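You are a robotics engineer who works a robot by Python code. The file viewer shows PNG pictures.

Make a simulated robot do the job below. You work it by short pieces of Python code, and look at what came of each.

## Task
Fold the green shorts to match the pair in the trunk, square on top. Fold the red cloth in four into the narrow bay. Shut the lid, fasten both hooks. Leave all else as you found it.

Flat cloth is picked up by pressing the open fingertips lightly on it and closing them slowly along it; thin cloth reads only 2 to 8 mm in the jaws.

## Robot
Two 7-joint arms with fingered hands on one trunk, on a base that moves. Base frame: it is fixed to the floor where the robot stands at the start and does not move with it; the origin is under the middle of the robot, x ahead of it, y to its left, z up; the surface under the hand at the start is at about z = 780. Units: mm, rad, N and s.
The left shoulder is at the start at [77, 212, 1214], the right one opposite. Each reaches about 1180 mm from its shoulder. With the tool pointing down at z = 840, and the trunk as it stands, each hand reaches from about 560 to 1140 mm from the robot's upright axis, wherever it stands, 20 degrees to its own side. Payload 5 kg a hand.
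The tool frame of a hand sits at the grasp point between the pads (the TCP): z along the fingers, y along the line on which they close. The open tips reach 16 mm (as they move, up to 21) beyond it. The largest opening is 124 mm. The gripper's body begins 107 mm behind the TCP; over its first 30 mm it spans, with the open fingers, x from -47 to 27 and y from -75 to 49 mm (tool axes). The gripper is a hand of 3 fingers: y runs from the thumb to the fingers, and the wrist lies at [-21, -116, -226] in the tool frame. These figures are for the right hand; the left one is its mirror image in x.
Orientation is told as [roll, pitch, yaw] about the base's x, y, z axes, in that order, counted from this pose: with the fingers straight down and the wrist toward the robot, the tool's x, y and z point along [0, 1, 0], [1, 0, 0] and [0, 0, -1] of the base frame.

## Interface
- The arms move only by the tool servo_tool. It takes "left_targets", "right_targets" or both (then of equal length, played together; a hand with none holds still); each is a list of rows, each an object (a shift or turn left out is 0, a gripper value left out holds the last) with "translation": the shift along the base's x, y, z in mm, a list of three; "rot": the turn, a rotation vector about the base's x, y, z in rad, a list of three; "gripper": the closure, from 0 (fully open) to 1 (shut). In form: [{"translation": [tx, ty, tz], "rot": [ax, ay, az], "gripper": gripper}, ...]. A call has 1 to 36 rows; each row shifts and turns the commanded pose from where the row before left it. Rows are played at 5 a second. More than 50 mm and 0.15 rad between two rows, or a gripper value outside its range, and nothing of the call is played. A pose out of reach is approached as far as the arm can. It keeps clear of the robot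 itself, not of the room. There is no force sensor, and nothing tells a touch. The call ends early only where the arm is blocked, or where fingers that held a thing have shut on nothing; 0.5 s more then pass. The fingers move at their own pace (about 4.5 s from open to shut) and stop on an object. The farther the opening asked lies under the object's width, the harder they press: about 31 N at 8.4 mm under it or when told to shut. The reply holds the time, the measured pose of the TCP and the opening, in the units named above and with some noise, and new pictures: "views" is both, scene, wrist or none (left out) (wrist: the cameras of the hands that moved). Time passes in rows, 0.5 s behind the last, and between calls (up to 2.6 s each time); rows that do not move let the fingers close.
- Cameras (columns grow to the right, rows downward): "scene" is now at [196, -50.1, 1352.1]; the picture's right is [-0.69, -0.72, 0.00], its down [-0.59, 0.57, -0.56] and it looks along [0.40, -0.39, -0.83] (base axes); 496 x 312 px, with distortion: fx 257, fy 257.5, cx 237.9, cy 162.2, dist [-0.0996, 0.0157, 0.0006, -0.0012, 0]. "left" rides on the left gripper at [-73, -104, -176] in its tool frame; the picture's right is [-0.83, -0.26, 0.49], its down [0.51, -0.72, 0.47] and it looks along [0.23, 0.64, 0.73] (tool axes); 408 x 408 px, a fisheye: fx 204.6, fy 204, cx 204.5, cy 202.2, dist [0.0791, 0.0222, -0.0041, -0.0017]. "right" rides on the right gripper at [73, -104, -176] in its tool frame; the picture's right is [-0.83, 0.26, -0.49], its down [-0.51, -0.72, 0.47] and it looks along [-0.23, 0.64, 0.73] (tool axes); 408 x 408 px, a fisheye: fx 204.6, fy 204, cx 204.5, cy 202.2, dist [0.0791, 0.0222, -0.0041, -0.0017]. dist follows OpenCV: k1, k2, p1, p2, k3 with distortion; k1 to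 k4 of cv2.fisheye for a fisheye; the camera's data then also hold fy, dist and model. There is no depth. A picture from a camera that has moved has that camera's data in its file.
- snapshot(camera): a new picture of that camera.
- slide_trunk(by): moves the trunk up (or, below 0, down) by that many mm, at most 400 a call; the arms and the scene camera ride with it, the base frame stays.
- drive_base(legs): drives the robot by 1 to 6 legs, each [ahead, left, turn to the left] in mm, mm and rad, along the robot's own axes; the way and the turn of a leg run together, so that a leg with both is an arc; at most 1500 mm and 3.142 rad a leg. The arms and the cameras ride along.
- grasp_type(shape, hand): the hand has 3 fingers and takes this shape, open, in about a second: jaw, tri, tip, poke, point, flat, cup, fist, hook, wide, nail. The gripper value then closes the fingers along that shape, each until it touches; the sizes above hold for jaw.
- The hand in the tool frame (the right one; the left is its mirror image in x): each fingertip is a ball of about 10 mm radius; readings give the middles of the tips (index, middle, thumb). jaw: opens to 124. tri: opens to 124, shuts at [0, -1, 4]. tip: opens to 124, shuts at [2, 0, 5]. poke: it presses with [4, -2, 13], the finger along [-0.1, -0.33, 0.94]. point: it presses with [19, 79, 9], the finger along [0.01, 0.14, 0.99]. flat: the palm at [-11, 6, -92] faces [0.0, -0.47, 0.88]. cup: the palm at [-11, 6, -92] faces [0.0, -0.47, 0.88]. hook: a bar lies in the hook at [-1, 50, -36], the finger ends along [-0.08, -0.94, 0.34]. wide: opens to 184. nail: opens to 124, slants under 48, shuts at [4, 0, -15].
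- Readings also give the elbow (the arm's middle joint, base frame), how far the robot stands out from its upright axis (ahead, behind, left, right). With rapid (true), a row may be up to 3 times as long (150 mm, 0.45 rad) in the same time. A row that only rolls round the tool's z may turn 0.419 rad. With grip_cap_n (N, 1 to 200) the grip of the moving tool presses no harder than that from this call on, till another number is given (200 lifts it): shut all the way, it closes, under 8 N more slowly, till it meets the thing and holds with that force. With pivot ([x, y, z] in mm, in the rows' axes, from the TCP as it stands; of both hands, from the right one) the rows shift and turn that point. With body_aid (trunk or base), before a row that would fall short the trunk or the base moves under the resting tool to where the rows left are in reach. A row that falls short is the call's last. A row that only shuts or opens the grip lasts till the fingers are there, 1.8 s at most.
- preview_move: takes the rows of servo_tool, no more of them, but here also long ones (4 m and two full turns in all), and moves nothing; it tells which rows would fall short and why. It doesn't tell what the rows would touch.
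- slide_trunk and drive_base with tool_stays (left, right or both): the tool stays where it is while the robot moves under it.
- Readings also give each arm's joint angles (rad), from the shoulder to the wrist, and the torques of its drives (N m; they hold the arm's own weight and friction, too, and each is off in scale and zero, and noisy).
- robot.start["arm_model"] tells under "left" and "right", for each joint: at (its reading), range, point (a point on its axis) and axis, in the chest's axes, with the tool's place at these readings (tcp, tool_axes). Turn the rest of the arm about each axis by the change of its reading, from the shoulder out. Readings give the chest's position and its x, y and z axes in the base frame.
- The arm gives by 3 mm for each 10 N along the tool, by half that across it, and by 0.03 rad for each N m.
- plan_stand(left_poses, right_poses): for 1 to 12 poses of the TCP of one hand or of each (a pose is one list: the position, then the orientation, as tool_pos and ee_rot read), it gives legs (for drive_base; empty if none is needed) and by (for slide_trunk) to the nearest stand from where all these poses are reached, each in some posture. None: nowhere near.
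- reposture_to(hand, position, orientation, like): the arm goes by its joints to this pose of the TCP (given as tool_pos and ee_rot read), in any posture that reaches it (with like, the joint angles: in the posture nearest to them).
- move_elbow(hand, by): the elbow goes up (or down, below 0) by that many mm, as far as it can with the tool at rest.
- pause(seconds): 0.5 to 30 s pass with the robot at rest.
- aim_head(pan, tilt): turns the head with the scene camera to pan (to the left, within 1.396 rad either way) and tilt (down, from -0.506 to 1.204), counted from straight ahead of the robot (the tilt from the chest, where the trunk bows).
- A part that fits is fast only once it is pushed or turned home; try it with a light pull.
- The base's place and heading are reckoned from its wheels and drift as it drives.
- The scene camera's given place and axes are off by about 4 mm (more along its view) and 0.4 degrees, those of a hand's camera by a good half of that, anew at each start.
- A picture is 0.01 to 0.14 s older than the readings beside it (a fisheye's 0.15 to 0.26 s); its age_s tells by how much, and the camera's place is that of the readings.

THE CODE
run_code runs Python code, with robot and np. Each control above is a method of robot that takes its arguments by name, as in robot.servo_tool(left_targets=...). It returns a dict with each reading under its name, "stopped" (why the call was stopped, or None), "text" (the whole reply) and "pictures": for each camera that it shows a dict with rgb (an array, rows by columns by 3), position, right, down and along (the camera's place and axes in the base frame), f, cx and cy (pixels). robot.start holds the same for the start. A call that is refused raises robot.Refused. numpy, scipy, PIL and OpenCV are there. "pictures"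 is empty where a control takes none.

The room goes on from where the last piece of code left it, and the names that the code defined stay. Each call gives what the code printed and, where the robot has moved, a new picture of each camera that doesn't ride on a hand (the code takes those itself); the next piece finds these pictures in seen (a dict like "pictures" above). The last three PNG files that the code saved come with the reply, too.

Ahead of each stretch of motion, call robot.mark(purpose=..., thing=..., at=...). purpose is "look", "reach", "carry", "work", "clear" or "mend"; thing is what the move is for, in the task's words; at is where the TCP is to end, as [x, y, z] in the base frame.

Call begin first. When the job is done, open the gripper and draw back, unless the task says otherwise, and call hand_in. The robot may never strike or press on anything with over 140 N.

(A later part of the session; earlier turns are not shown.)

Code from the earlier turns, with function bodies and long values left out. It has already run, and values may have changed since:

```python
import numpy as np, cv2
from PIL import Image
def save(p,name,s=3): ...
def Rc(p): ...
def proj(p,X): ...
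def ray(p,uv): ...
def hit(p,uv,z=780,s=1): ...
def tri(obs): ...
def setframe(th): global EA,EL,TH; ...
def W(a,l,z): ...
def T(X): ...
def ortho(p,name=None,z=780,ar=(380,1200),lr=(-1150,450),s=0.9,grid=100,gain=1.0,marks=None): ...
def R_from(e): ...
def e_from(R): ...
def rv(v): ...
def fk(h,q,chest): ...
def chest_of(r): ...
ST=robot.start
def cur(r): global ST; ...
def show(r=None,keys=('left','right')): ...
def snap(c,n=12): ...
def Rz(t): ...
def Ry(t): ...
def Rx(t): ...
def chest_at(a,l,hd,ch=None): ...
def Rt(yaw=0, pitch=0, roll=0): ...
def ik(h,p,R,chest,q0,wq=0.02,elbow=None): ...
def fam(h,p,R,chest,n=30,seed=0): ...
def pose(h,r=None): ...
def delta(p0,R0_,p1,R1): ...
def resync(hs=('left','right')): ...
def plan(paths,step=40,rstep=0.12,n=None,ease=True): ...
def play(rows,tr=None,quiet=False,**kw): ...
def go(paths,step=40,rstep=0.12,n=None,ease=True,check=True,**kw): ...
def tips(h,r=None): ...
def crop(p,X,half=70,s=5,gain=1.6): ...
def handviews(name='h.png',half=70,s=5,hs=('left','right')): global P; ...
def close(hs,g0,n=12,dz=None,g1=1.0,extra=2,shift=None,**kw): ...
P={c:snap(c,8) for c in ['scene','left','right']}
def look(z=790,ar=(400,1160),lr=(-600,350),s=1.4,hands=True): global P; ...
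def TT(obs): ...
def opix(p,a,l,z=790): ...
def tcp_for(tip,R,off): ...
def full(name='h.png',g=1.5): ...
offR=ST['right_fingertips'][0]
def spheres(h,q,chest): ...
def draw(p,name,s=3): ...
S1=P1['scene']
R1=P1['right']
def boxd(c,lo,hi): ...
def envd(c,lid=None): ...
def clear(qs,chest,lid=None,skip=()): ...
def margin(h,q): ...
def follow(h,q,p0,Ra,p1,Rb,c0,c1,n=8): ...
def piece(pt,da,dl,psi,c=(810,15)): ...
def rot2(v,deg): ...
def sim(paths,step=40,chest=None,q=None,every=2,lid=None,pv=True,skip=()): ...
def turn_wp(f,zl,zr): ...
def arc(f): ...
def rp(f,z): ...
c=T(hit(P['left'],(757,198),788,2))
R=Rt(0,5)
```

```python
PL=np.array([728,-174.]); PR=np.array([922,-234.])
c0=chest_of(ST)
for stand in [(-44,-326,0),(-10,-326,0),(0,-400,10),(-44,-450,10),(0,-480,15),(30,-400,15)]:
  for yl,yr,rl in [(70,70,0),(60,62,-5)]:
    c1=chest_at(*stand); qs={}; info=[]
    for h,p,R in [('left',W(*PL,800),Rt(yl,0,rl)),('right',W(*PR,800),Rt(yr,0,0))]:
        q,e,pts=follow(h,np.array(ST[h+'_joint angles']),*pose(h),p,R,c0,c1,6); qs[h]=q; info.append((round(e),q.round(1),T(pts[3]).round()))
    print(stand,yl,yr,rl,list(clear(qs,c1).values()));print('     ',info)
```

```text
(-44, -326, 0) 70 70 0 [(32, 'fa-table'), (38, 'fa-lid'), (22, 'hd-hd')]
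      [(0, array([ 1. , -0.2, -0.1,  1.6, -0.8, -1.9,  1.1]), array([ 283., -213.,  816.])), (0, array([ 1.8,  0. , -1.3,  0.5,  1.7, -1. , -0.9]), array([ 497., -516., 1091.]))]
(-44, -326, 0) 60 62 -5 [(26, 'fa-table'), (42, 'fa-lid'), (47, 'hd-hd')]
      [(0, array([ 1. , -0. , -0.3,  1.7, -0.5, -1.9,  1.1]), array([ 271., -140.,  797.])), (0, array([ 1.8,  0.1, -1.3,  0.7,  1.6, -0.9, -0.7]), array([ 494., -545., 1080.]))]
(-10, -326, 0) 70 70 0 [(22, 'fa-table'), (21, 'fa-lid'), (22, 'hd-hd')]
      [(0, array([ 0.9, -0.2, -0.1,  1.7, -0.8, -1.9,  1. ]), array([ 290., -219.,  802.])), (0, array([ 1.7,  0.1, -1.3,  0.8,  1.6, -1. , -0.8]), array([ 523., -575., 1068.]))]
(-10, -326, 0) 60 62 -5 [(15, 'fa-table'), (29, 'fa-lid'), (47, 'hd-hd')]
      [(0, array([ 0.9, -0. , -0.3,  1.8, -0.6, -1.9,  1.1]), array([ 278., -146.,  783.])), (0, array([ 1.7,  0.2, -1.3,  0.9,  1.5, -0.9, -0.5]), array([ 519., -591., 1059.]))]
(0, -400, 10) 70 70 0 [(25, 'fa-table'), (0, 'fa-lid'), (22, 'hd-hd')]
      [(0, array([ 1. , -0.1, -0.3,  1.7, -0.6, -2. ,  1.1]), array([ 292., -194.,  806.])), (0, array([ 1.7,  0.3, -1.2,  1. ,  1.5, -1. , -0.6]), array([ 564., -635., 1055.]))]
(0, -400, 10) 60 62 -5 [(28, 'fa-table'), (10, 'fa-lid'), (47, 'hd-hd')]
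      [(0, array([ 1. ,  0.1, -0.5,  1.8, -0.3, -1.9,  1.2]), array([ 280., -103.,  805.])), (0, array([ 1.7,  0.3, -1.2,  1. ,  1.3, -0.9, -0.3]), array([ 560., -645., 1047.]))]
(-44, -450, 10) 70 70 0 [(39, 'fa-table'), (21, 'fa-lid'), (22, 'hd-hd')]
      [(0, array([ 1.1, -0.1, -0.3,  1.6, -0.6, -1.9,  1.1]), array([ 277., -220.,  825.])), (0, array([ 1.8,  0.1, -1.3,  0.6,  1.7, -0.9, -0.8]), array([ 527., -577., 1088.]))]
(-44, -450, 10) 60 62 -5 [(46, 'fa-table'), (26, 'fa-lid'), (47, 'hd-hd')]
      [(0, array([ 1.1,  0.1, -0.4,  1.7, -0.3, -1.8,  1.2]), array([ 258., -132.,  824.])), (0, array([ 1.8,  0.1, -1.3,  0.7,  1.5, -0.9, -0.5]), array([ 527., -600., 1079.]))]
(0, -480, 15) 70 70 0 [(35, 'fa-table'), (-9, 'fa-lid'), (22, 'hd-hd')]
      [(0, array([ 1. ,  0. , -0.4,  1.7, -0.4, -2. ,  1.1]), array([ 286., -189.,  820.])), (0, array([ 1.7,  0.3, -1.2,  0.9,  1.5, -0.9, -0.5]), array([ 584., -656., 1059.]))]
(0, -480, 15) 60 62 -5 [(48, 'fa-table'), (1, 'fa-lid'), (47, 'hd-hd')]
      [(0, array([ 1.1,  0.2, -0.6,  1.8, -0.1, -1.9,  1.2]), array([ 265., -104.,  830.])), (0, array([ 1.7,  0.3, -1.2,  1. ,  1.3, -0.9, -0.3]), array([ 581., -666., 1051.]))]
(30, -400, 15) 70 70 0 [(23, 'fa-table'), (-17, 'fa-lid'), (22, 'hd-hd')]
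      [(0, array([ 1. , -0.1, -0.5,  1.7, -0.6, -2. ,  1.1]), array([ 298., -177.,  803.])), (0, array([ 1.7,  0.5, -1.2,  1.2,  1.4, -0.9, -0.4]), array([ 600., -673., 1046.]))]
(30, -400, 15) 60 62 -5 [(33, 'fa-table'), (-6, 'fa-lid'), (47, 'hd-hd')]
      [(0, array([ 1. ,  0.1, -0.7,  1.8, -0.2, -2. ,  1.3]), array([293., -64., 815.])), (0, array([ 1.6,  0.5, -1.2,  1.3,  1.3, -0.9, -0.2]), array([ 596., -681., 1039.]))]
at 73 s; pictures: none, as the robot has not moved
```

```python
PL=np.array([739,-178.]); PR=np.array([916,-232.])
RLg=Rt(66,0,-5); RRg=Rt(68,0,3)
paths={'left':[(W(790,-70,890),Rt(25,3,-3),0.28),(W(*PL,850),RLg,0.28)],'right':[(W(900,-290,890),Rt(35,2,0),0.28),(W(*PR,850),RRg,0.28)]}
qs=sim(paths)
```

```text
1  l [859  -3 899] e0 m(0.7, 6) el[326  99 903] r [ 884 -345  899] e0 m(0.77, 6) el[ 454 -700 1048] [(95, 'el-table'), (85, 'hd-lid'), (207, 'hd-hd')]
3  l [833 -24 897] e0 m(0.58, 6) el[317  71 878] r [ 890 -326  897] e0 m(0.8, 2) el[ 460 -692 1056] [(83, 'el-table'), (81, 'wr-lid'), (164, 'hd-hd')]
5  l [810 -48 894] e0 m(0.45, 6) el[315  47 863] r [ 895 -307  894] e0 m(0.77, 2) el[ 468 -681 1066] [(75, 'fa-table'), (75, 'wr-lid'), (125, 'hd-hd')]
7  l [788 -72 890] e0 m(0.31, 6) el[316  21 853] r [ 900 -289  890] e0 m(0.74, 2) el[ 476 -664 1077] [(67, 'fa-table'), (68, 'wr-lid'), (91, 'hd-hd')]
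9  l [ 769 -100  882] e0 m(0.2, 6) el[315 -24 838] r [ 905 -271  882] e0 m(0.69, 2) el[ 485 -640 1087] [(57, 'fa-table'), (58, 'wr-lid'), (65, 'hd-hd')]
11  l [ 754 -133  869] e0 m(0.11, 6) el[311 -86 826] r [ 910 -253  869] e0 m(0.62, 2) el[ 494 -605 1096] [(49, 'fa-table'), (42, 'fa-lid'), (44, 'hd-hd')]
13  l [ 742 -169  854] e0 m(0.06, 6) el[ 304 -156  821] r [ 915 -236  854] e0 m(0.51, 2) el[ 501 -554 1107] [(48, 'fa-table'), (35, 'fa-lid'), (34, 'hd-hd')]
14  l [ 739 -178  850] e0 m(0.05, 6) el[ 302 -173  822] r [ 916 -232  850] e0 m(0.47, 2) el[ 502 -536 1111] [(49, 'fa-table'), (36, 'fa-lid'), (33, 'hd-hd')]
['every row is in reach', 'left fingertips at the last pose, as now bent (base frame): [[571.0, -508.0, 847.0], [554.0, -494.0, 906.0], [567.0, -511.0, 901.0]]', 'right fingertips at the last pose, as now bent (base frame): [[697.0, -631.0, 846.0], [706.0, -650.0, 906.0], [692.0, -634.0, 900.0]]']
at 73 s; pictures: scene
```

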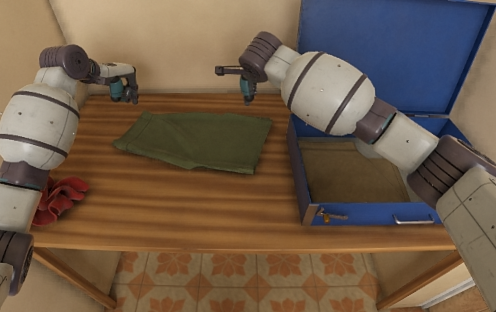

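```python
robot.mark(purpose='reach',thing='green shorts',at=list(W(*PR,800)))
for h in ['left','right']:
    r=cur(robot.grasp_type(shape='jaw',hand=h))
paths={'left':[(W(790,-70,890),Rt(25,3,-3),0.28),(W(*PL,835),RLg,0.28)],'right':[(W(900,-290,890),Rt(35,2,0),0.28),(W(*PR,835),RRg,0.28)]}
r=go(paths,step=30,rstep=0.11)
if r['stopped']: resync()
print(clear({h:np.array(ST[h+'_joint angles']) for h in ['left','right']},chest_of(ST)))
P={c:snap(c,8) for c in ['scene','left','right']}; full()
mk=tips('left')+tips('right')
a=ortho(P['left'],None,z=792,ar=(640,1000),lr=(-360,-50),s=2.2,grid=50,gain=1.8,marks=mk)
b=ortho(P['right'],None,z=792,ar=(640,1000),lr=(-360,-50),s=2.2,grid=50,gain=1.8,marks=mk)
Image.fromarray(np.hstack([a,b])).save('o1.png')
```

```text
t 79.0 stopped None base [-191.8, -266.9, -0.483] chest [-140.3, -296.7, 1224.1] travel [-409.0, 155.0]
left T [ 738.9 -180.2  836.5] rot [-0.09, 0.002, 0.66] w 91.5 elbow [ 309. -120.  823.] q [1.052, 0.014, -0.344, 1.71, -0.49, -2.005, 1.222] tq [36.06, -0.66, 5.0, 14.59, -1.01, 0.32, 0.14]
right T [ 915.2 -232.9  835. ] rot [0.054, 0.002, 0.691] w 91.5 elbow [ 494. -525. 1081.] q [1.758, 0.038, -1.042, 0.585, 1.463, -1.129, -0.81] tq [49.24, -1.12, 14.46, 9.5, 0.87, 0.49, 0.09]
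  left meas-cmd [-0.1 -2.2  1.5] [-0.003 -0.    -0.003] tips [[-8.2, 55.1, 4.9], [15.9, 55.0, 5.6], [-0.3, -55.4, 4.3]]
  right meas-cmd [-0.8 -0.9  0. ] [-0.     0.003 -0.007] tips [[8.9, 54.6, 5.2], [-14.6, 54.3, 5.7], [-0.1, -56.2, 3.8]]
{'left': (44, 'fa-table'), 'right': (38, 'fa-lid'), 'arms': (34, 'hd-hd')}
at 79 s; pictures: scene, h.png, o1.png
```

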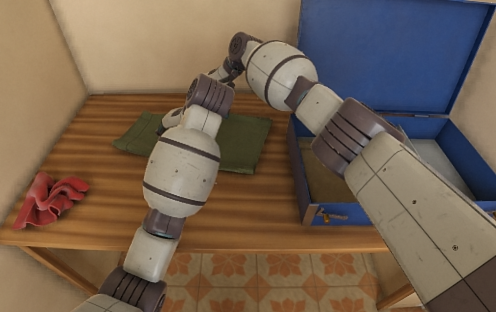

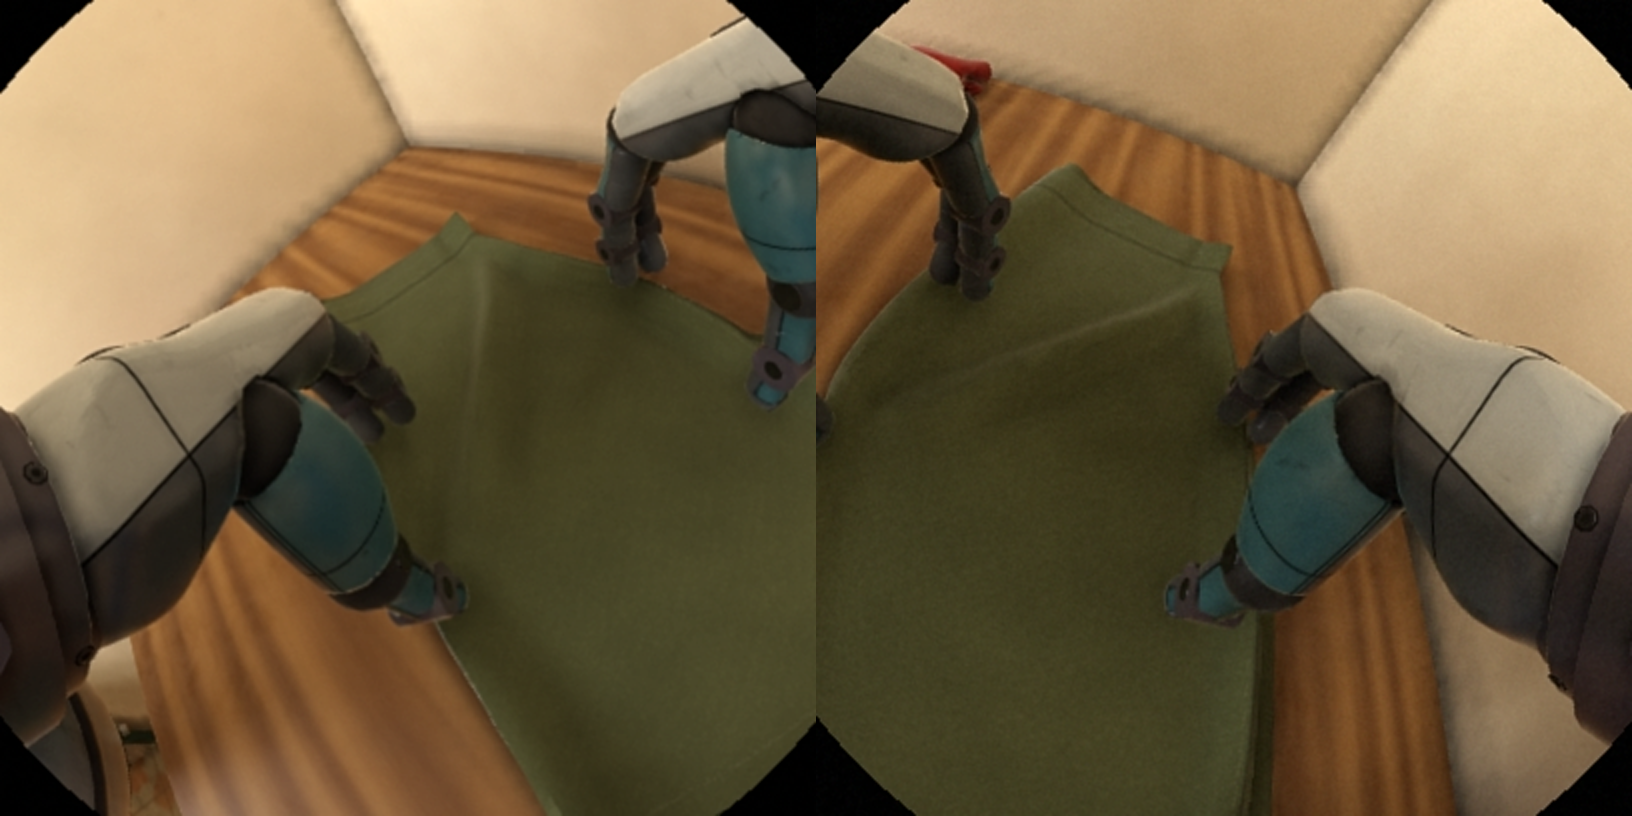

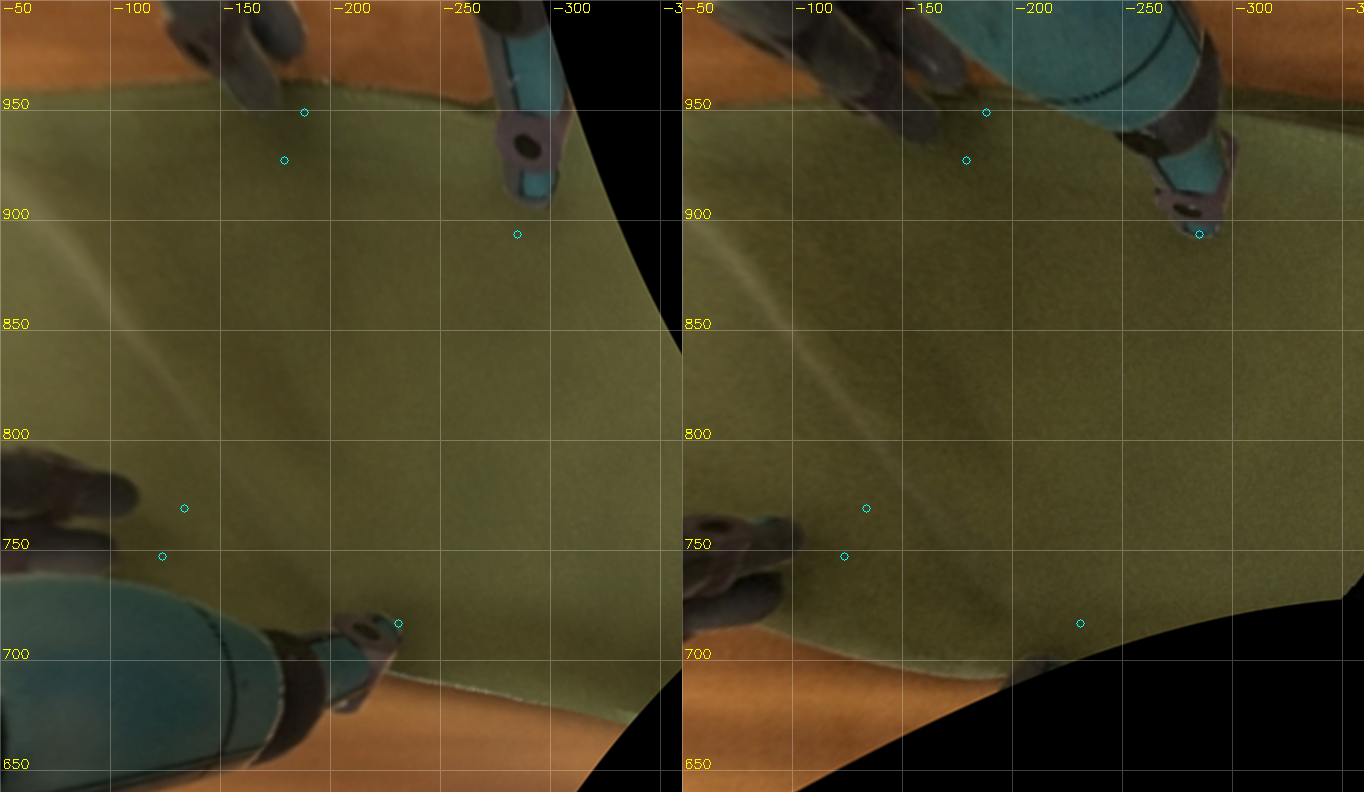

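```python
PL=np.array([736,-176.]); PR=np.array([912,-230.])
r=go({'left':[(W(*PL,793),RLg,None)],'right':[(W(*PR,795.5),RRg,None)]},step=12)
print(tips('left'),tips('right'))
```

```text
t 80.3 stopped None base [-191.8, -267.0, -0.483] chest [-142.3, -296.4, 1224.5] travel [-409.0, 155.0]
left T [ 735.6 -178.2  799.5] rot [-0.094, -0.002, 0.66] w 87.5 elbow [ 289. -120.  810.] q [1.004, 0.014, -0.34, 1.688, -0.496, -1.939, 1.253] tq [26.8, -0.79, 4.98, 10.47, 0.19, -0.72, -0.1]
right T [ 911.6 -230.3  800.1] rot [0.049, -0.009, 0.7] w 89.1 elbow [ 489. -513. 1066.] q [1.724, 0.014, -1.026, 0.534, 1.457, -1.093, -0.871] tq [41.07, -1.77, 11.16, 7.46, 0.08, -0.46, 0.09]
  left meas-cmd [-0.4 -2.2  6.5] [-0.004 -0.006 -0.003] tips [[-7.9, 51.2, 4.6], [14.7, 53.8, 3.9], [0.1, -53.8, 3.5]]
  right meas-cmd [-0.4 -0.3  4.6] [ 0.003 -0.009  0.002] tips [[8.7, 53.4, 4.9], [-15.7, 53.3, 4.3], [-0.6, -54.9, 4.0]]
[array([ 764.1, -134.9,  795.8]), array([ 744.6, -123.3,  794.3]), array([ 713.7, -227.4,  795.9])] [array([ 923.3, -177.4,  796.1]), array([ 945.9, -186.5,  795.5]), array([ 891.5, -281.3,  795.6])]
at 80 s; pictures: scene
```

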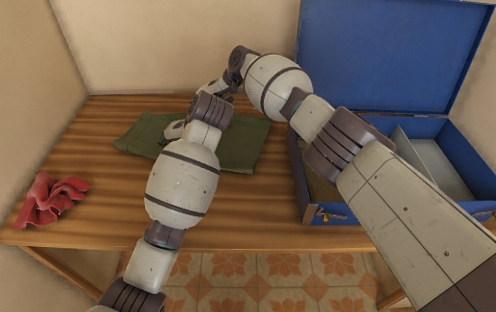

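```python
robot.mark(purpose='work',thing='green shorts',at=list(W(*PR,800)))
r=close(['left','right'],0.28,n=18)
look(); full()
```

```text
t 88.0 stopped None base [-191.8, -266.9, -0.483] chest [-141.6, -296.2, 1224.2] travel [-409.0, 155.0]
left T [ 735.5 -177.7  797.7] rot [-0.094, -0.002, 0.662] w 11.6 elbow [ 288. -120.  809.] q [1.002, 0.014, -0.34, 1.688, -0.496, -1.937, 1.255] tq [29.5, -0.7, 4.83, 12.71, -0.39, -0.21, 0.1]
right T [ 910.4 -229.5  799.4] rot [0.053, -0.003, 0.703] w 14.0 elbow [ 490. -512. 1066.] q [1.724, 0.012, -1.026, 0.532, 1.457, -1.098, -0.873] tq [43.6, -0.71, 11.05, 7.36, -0.26, 0.19, -0.04]
  left meas-cmd [-0.5 -1.7  4.7] [-0.004 -0.006 -0.001] tips [[-8.2, 14.4, 3.4], [15.4, 12.6, 2.4], [-1.2, -7.0, 1.0]]
  right meas-cmd [-1.6  0.5  3.9] [ 0.002 -0.002  0.005] tips [[7.4, 15.2, 4.7], [-15.9, 16.1, 3.9], [1.4, -8.4, 0.2]]
at 88 s; pictures: scene, o1.png, h.png
```

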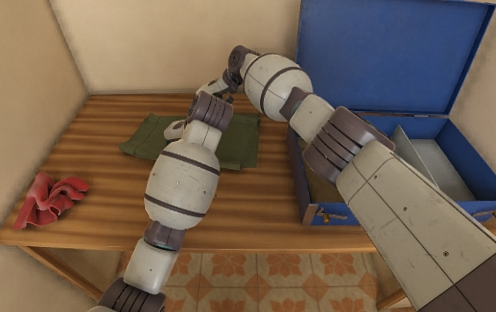

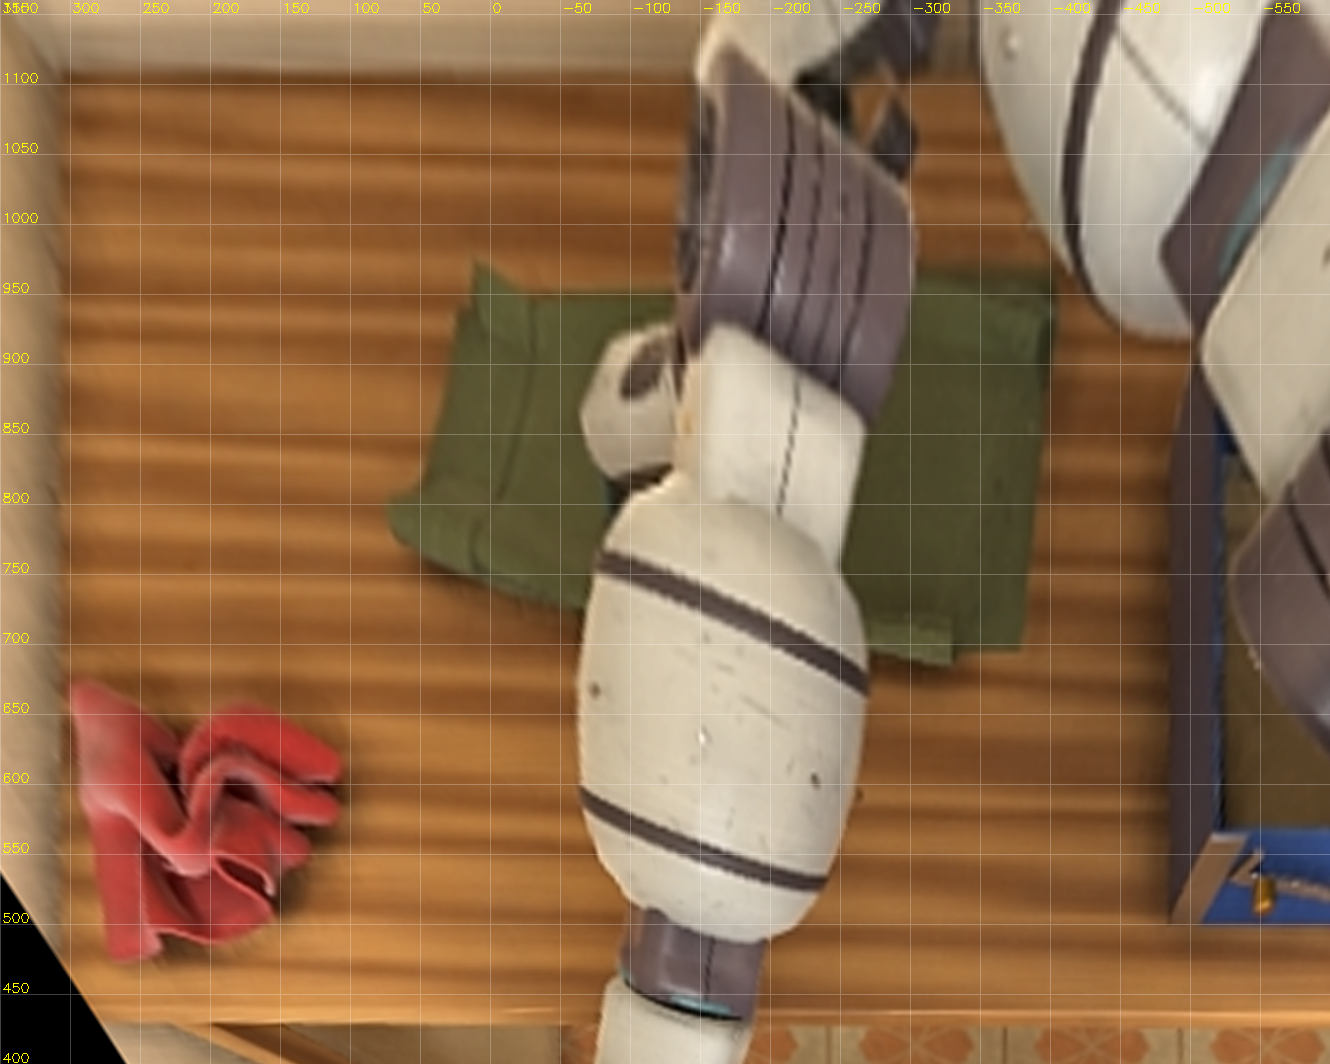

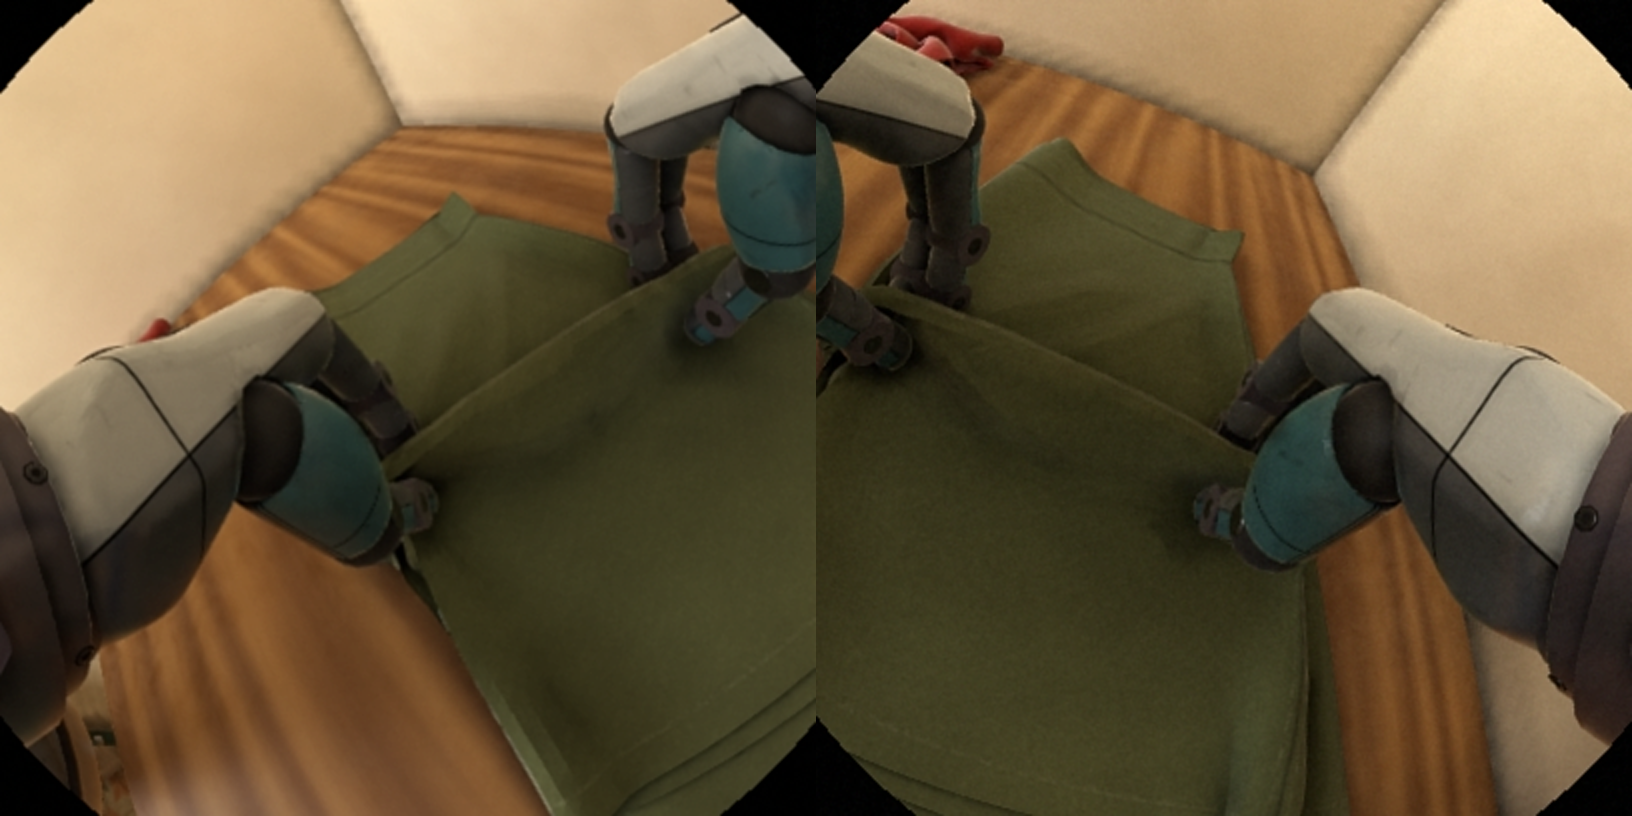

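```python
def pairpose(c,yaw,pitch,z,sep=184,dl=0,dr=0,rl=-5,rr=3,g=None,dz=0):
    # c: midpoint (a,l); yaw: heading of both hands; left hand is at +90 deg of the heading
    e=rot2([0,1],yaw)
    return (W(*(np.array(c)+e*sep/2),z+dz),Rt(yaw+dl,pitch,rl),g),(W(*(np.array(c)-e*sep/2),z),Rt(yaw+dr,pitch,rr),g)
def P2H(w): return {'left':[x[0] for x in w],'right':[x[1] for x in w]}
C0=(PL+PR)/2; print(C0,np.degrees(np.arctan2(*(PL-PR)[::-1]))-90)
w=[pairpose(C0,73,0,830,dl=-7,dr=-5),pairpose(C0+[-5,0],68,5,900,dl=-7,dr=-5)]
qs=sim(P2H(w),pv=False)
robot.mark(purpose='carry',thing='green shorts',at=list(w[-1][1][0]))
r=go(P2H(w),step=18)
look(); full()
```

```text
[ 824. -203.] 72.94303442338295
1  l [ 736 -176  847] e0 m(0.02, 6) el[ 304 -134  821] r [ 911 -230  846] e0 m(0.47, 2) el[ 491 -537 1073] [(47, 'fa-table'), (40, 'fa-lid'), (33, 'hd-hd')]
3  l [ 734 -169  900] e0 m(0.0, 6) el[ 316 -137  830] r [ 904 -237  900] e0 m(0.57, 2) el[ 488 -588 1071] [(53, 'fa-table'), (42, 'fa-lid'), (33, 'hd-hd')]
t 90.0 stopped None base [-191.8, -266.9, -0.483] chest [-140.1, -296.6, 1223.0] travel [-409.0, 155.0]
left T [ 733.8 -169.9  901.6] rot [-0.091, -0.091, 0.574] w 8.1 elbow [ 318. -137.  829.] q [1.077, -0.023, -0.314, 1.806, -0.611, -2.009, 1.018] tq [35.48, -1.07, 4.57, 13.82, -1.21, 0.5, 0.15]
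right T [ 903.7 -238.1  899.2] rot [0.052, -0.089, 0.611] w 8.6 elbow [ 489. -594. 1073.] q [1.742, 0.183, -1.037, 0.901, 1.436, -1.091, -0.569] tq [48.68, -0.75, 17.97, 9.34, 0.78, 1.15, -0.06]
  left meas-cmd [ 0.1 -1.4  1.6] [-0.001 -0.005 -0.002] tips [[-8.9, 14.5, 3.7], [15.4, 11.0, 3.8], [-2.1, -6.0, 0.4]]
  right meas-cmd [-0.6 -0.7 -0.8] [ 0.001 -0.002  0.   ] tips [[6.9, 15.1, 4.9], [-15.0, 13.9, 3.8], [1.0, -9.8, 2.2]]
at 91 s; pictures: scene, o1.png, h.png
```

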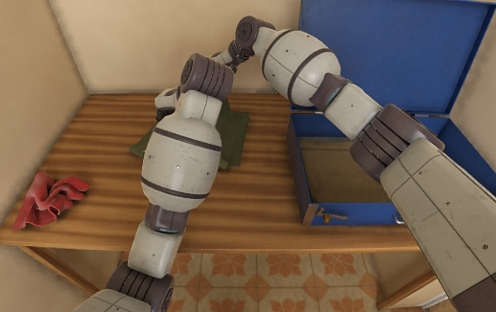

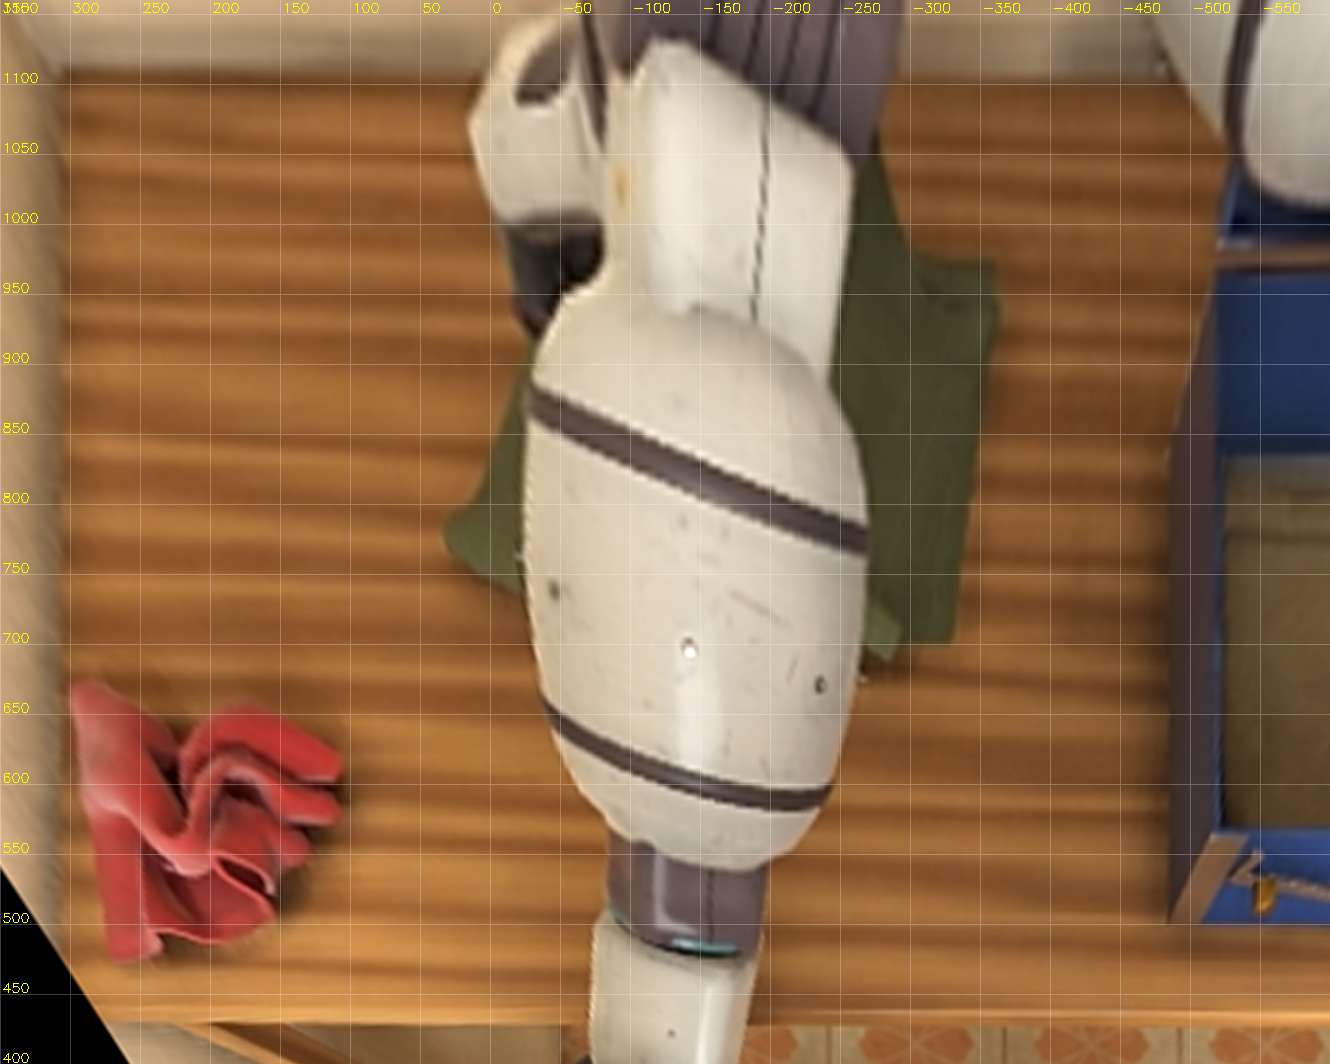

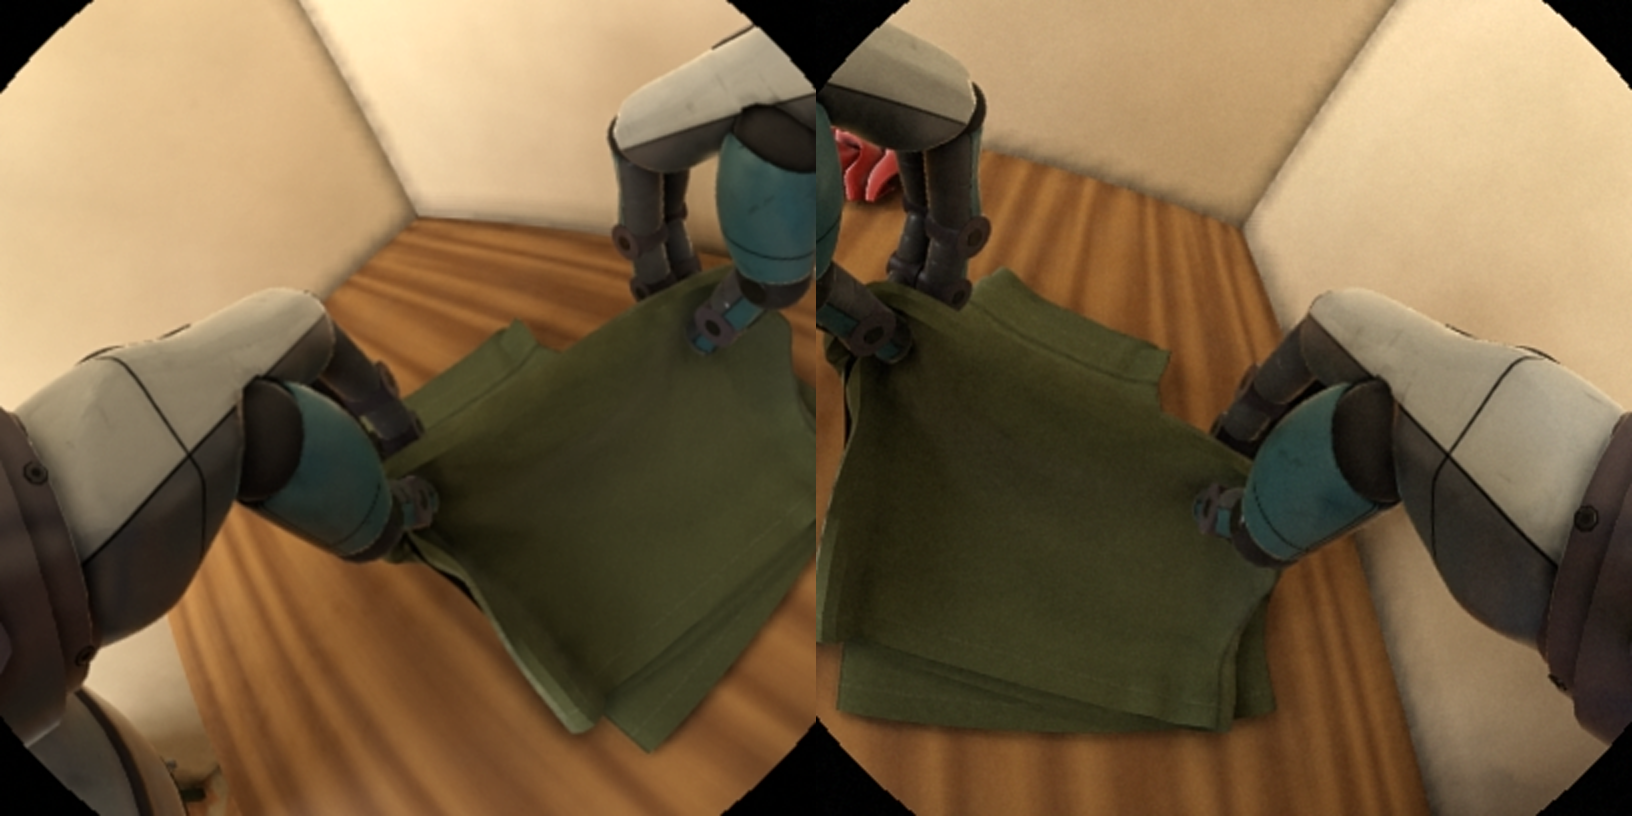

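```python
def toolview(p,h,x=0,s=4,yr=(-140,90),zr=(-200,40)):
    pos,R=pose(h); y=np.arange(yr[0],yr[1],1/s); z=np.arange(zr[0],zr[1],1/s); Z,Y=np.meshgrid(z,y,indexing='ij')
    X=pos+np.stack([np.full_like(Y,x),Y,Z],-1)@R.T; uv=proj(p,X).astype(np.float32)
    im=np.clip(cv2.remap(p['rgb'],uv[...,0],uv[...,1],cv2.INTER_CUBIC)*2.0,0,255).astype(np.uint8)
    for yy in range(yr[0],yr[1],20): cv2.line(im,((yy-yr[0])*s,0),((yy-yr[0])*s,im.shape[0]),(255,255,255),1); cv2.putText(im,str(yy),((yy-yr[0])*s+2,12),0,0.45,(255,255,0),1)
    for zz in range(zr[0],zr[1],20): cv2.line(im,(0,(zz-zr[0])*s),(im.shape[1],(zz-zr[0])*s),(255,255,255),1); cv2.putText(im,str(zz),(2,(zz-zr[0])*s-2),0,0.45,(255,255,0),1)
    return im
Image.fromarray(toolview(P['left'],'right')).save('c.png')
```

```text
at 91 s; pictures: c.png
```

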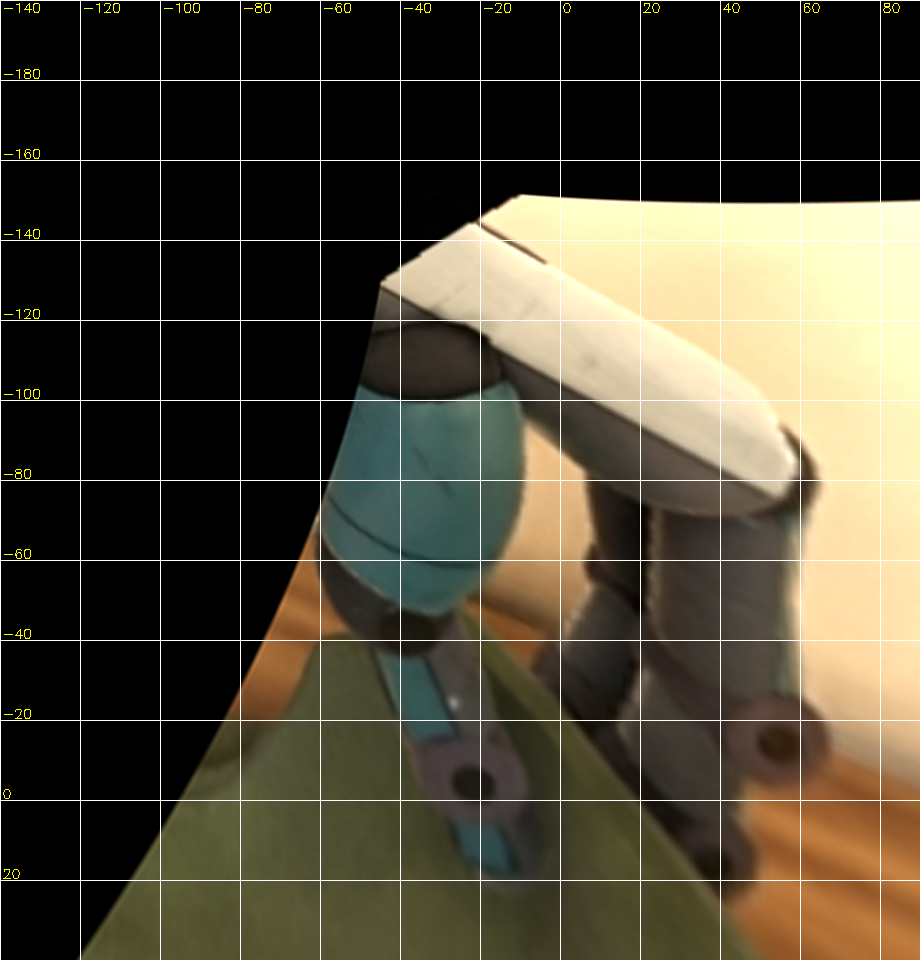

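```python
def hitl(p,uv,l,s=1):
    uv=((uv[0]+.5)/s-.5,(uv[1]+.5)/s-.5); d=ray(p,uv); t=(l-p['position']@EL)/(d@EL); return T(p['position']+t*d).round()
print('door bottom',T(hit(S1,(970,480),0,3)).round(),T(hit(S1,(1090,568),0,3)).round(),'frame',T(hit(S1,(905,530),0,3)).round())
print('handle plate',hitl(S1,(1205,60),-1060,3),'lever end',hitl(S1,(1318,40),-1010,3),'lever root',hitl(S1,(1235,3),-1010,3), hitl(R1,(1115,1130),-1060,3))
w=[pairpose((790,-215),50,12,990,dl=-6,dr=-4),pairpose((740,-260),15,22,1040,dl=-4,dr=0)]
qs=sim(P2H(w))
```

```text
door bottom [  446. -1279.     0.] [  143. -1280.     0.] frame [  467. -1076.     0.]
handle plate [  345. -1060.  1021.] lever end [  257. -1010.  1090.] lever root [  331. -1010.  1092.] [  415. -1060.  1022.]
1  l [ 724 -159  957] e0 m(0.01, 6) el[ 327 -119  835] r [ 881 -257  957] e0 m(0.73, 2) el[ 476 -661 1073] [(52, 'el-table'), (51, 'wr-lid'), (34, 'hd-hd')]
3  l [ 718 -157 1001] e0 m(0.07, 6) el[ 329 -102  837] r [ 848 -284 1001] e0 m(0.86, 2) el[ 452 -723 1067] [(51, 'el-table'), (93, 'wr-lid'), (32, 'hd-hd')]
5  l [ 715 -160 1026] e0 m(0.16, 6) el[323 -91 833] r [ 812 -312 1026] e0 m(0.78, 4) el[ 428 -762 1055] [(55, 'el-table'), (113, 'el-tf'), (33, 'hd-hd')]
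7  l [ 715 -168 1039] e0 m(0.27, 6) el[313 -83 826] r [ 774 -341 1039] e0 m(0.58, 4) el[ 405 -790 1042] [(62, 'el-table'), (112, 'el-tf'), (37, 'hd-hd')]
8  l [ 716 -171 1040] e0 m(0.31, 6) el[310 -81 824] r [ 764 -349 1040] e0 m(0.53, 4) el[ 400 -796 1039] [(64, 'el-table'), (112, 'el-tf'), (39, 'hd-hd')]
['every row is in reach', 'left fingertips at the last pose, as now bent (base frame): [[562.0, -502.0, 1043.0], [566.0, -478.0, 1041.0], [545.0, -489.0, 1038.0]]', 'right fingertips at the last pose, as now bent (base frame): [[527.0, -661.0, 1041.0], [521.0, -685.0, 1041.0], [502.0, -664.0, 1034.0]]']
at 93 s; pictures: scene
```

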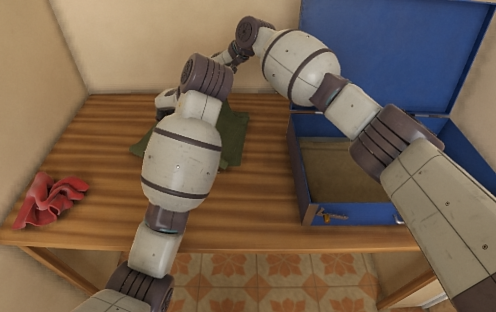

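```python
def hita(p,uv,a,s=1):
    uv=((uv[0]+.5)/s-.5,(uv[1]+.5)/s-.5); d=ray(p,uv); t=(a-p['position']@EA)/(d@EA); return T(p['position']+t*d).round()
for nm,u1,u2 in [('wall edge',(1100,5),(1130,1042)),('frame/door',(1180,5),(1130,1088))]:
    print(nm,[hita(S1,u1,a,3) for a in (440,470)],[hita(R1,u2,a,3) for a in (440,470)])
print('plate',TT([(S1,(1186,52),3),(R1,(1114,1129),3)]),TT([(S1,(1215,66),3),(R1,(1114,1180),3)]))
robot.mark(purpose='carry',thing='green shorts',at=list(w[-1][1][0]))
r=go(P2H(w),step=25,rstep=0.09)
assert not r['stopped']
r=cur(robot.slide_trunk(by=140)); show(); print(r['chest axes']); resync()
look(); full(); save(P['scene'],'scene.png',3)
```

```text
wall edge [array([  440., -1000.,  1053.]), array([  470., -1081.,  1022.])] [array([ 440., -917., 1082.]), array([  470., -1136.,  1005.])]
frame/door [array([  440., -1245.,   992.]), array([  470., -1352.,   954.])] [array([  440., -1114.,  1011.]), array([  470., -1511.,   870.])]
plate (array([  420., -1278.,   936.]), [2.0, 2.0]) (array([  380., -1274.,   938.]), [2.8, 2.8])
t 96.3 stopped None base [-191.8, -266.9, -0.483] chest [-139.9, -297.0, 1223.6] travel [-409.0, 155.0]
left T [ 716.2 -173.9 1041.1] rot [-0.089, -0.386, -0.298] w 7.8 elbow [317. -15. 842.] q [1.089, 0.23, -0.284, 2.176, -0.005, -1.709, 0.503] tq [33.34, 5.27, 9.16, 10.97, -1.13, 1.32, 0.15]
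right T [ 763.9 -349.7 1039.6] rot [0.058, -0.382, -0.227] w 7.6 elbow [ 398. -796. 1037.] q [1.576, 0.63, -0.965, 1.983, 0.543, -1.26, 0.881] tq [35.35, 4.93, 21.75, 4.93, -1.72, 0.89, 0.05]
  left meas-cmd [-0.  -2.8  1.1] [-0.002 -0.001 -0.002] tips [[-8.9, 14.5, 3.7], [14.4, 9.2, 2.4], [-2.1, -6.0, 0.4]]
  right meas-cmd [ 0.1 -0.8 -0.4] [0.006 0.001 0.002] tips [[6.9, 15.1, 4.9], [-15.1, 14.1, 5.1], [-0.5, -8.3, 2.2]]
t 98.5 stopped None base [-191.8, -266.9, -0.483] chest [-193.8, -268.5, 1369.5] travel [-549.0, 15.0]
left T [ 717.7 -172.9 1178.6] rot [-0.091, -0.386, -0.299] w 7.8 elbow [267. -75. 990.] q [0.775, 0.098, -0.192, 2.018, -0.08, -1.587, 0.365] tq [33.39, 2.54, 6.23, 13.01, -0.77, 1.3, 0.24]
right T [ 764.3 -348.8 1177.7] rot [0.054, -0.386, -0.227] w 7.6 elbow [ 339. -715. 1109.] q [1.075, 0.426, -0.688, 1.819, 0.45, -1.279, 0.585] tq [36.34, 4.28, 17.73, 8.53, -1.21, 1.21, 0.16]
[[0.8706, -0.4573, -0.1817], [0.465, 0.8853, -0.0001], [0.1609, -0.0845, 0.9833]]
at 99 s; pictures: scene, o1.png, h.png, scene.png
```

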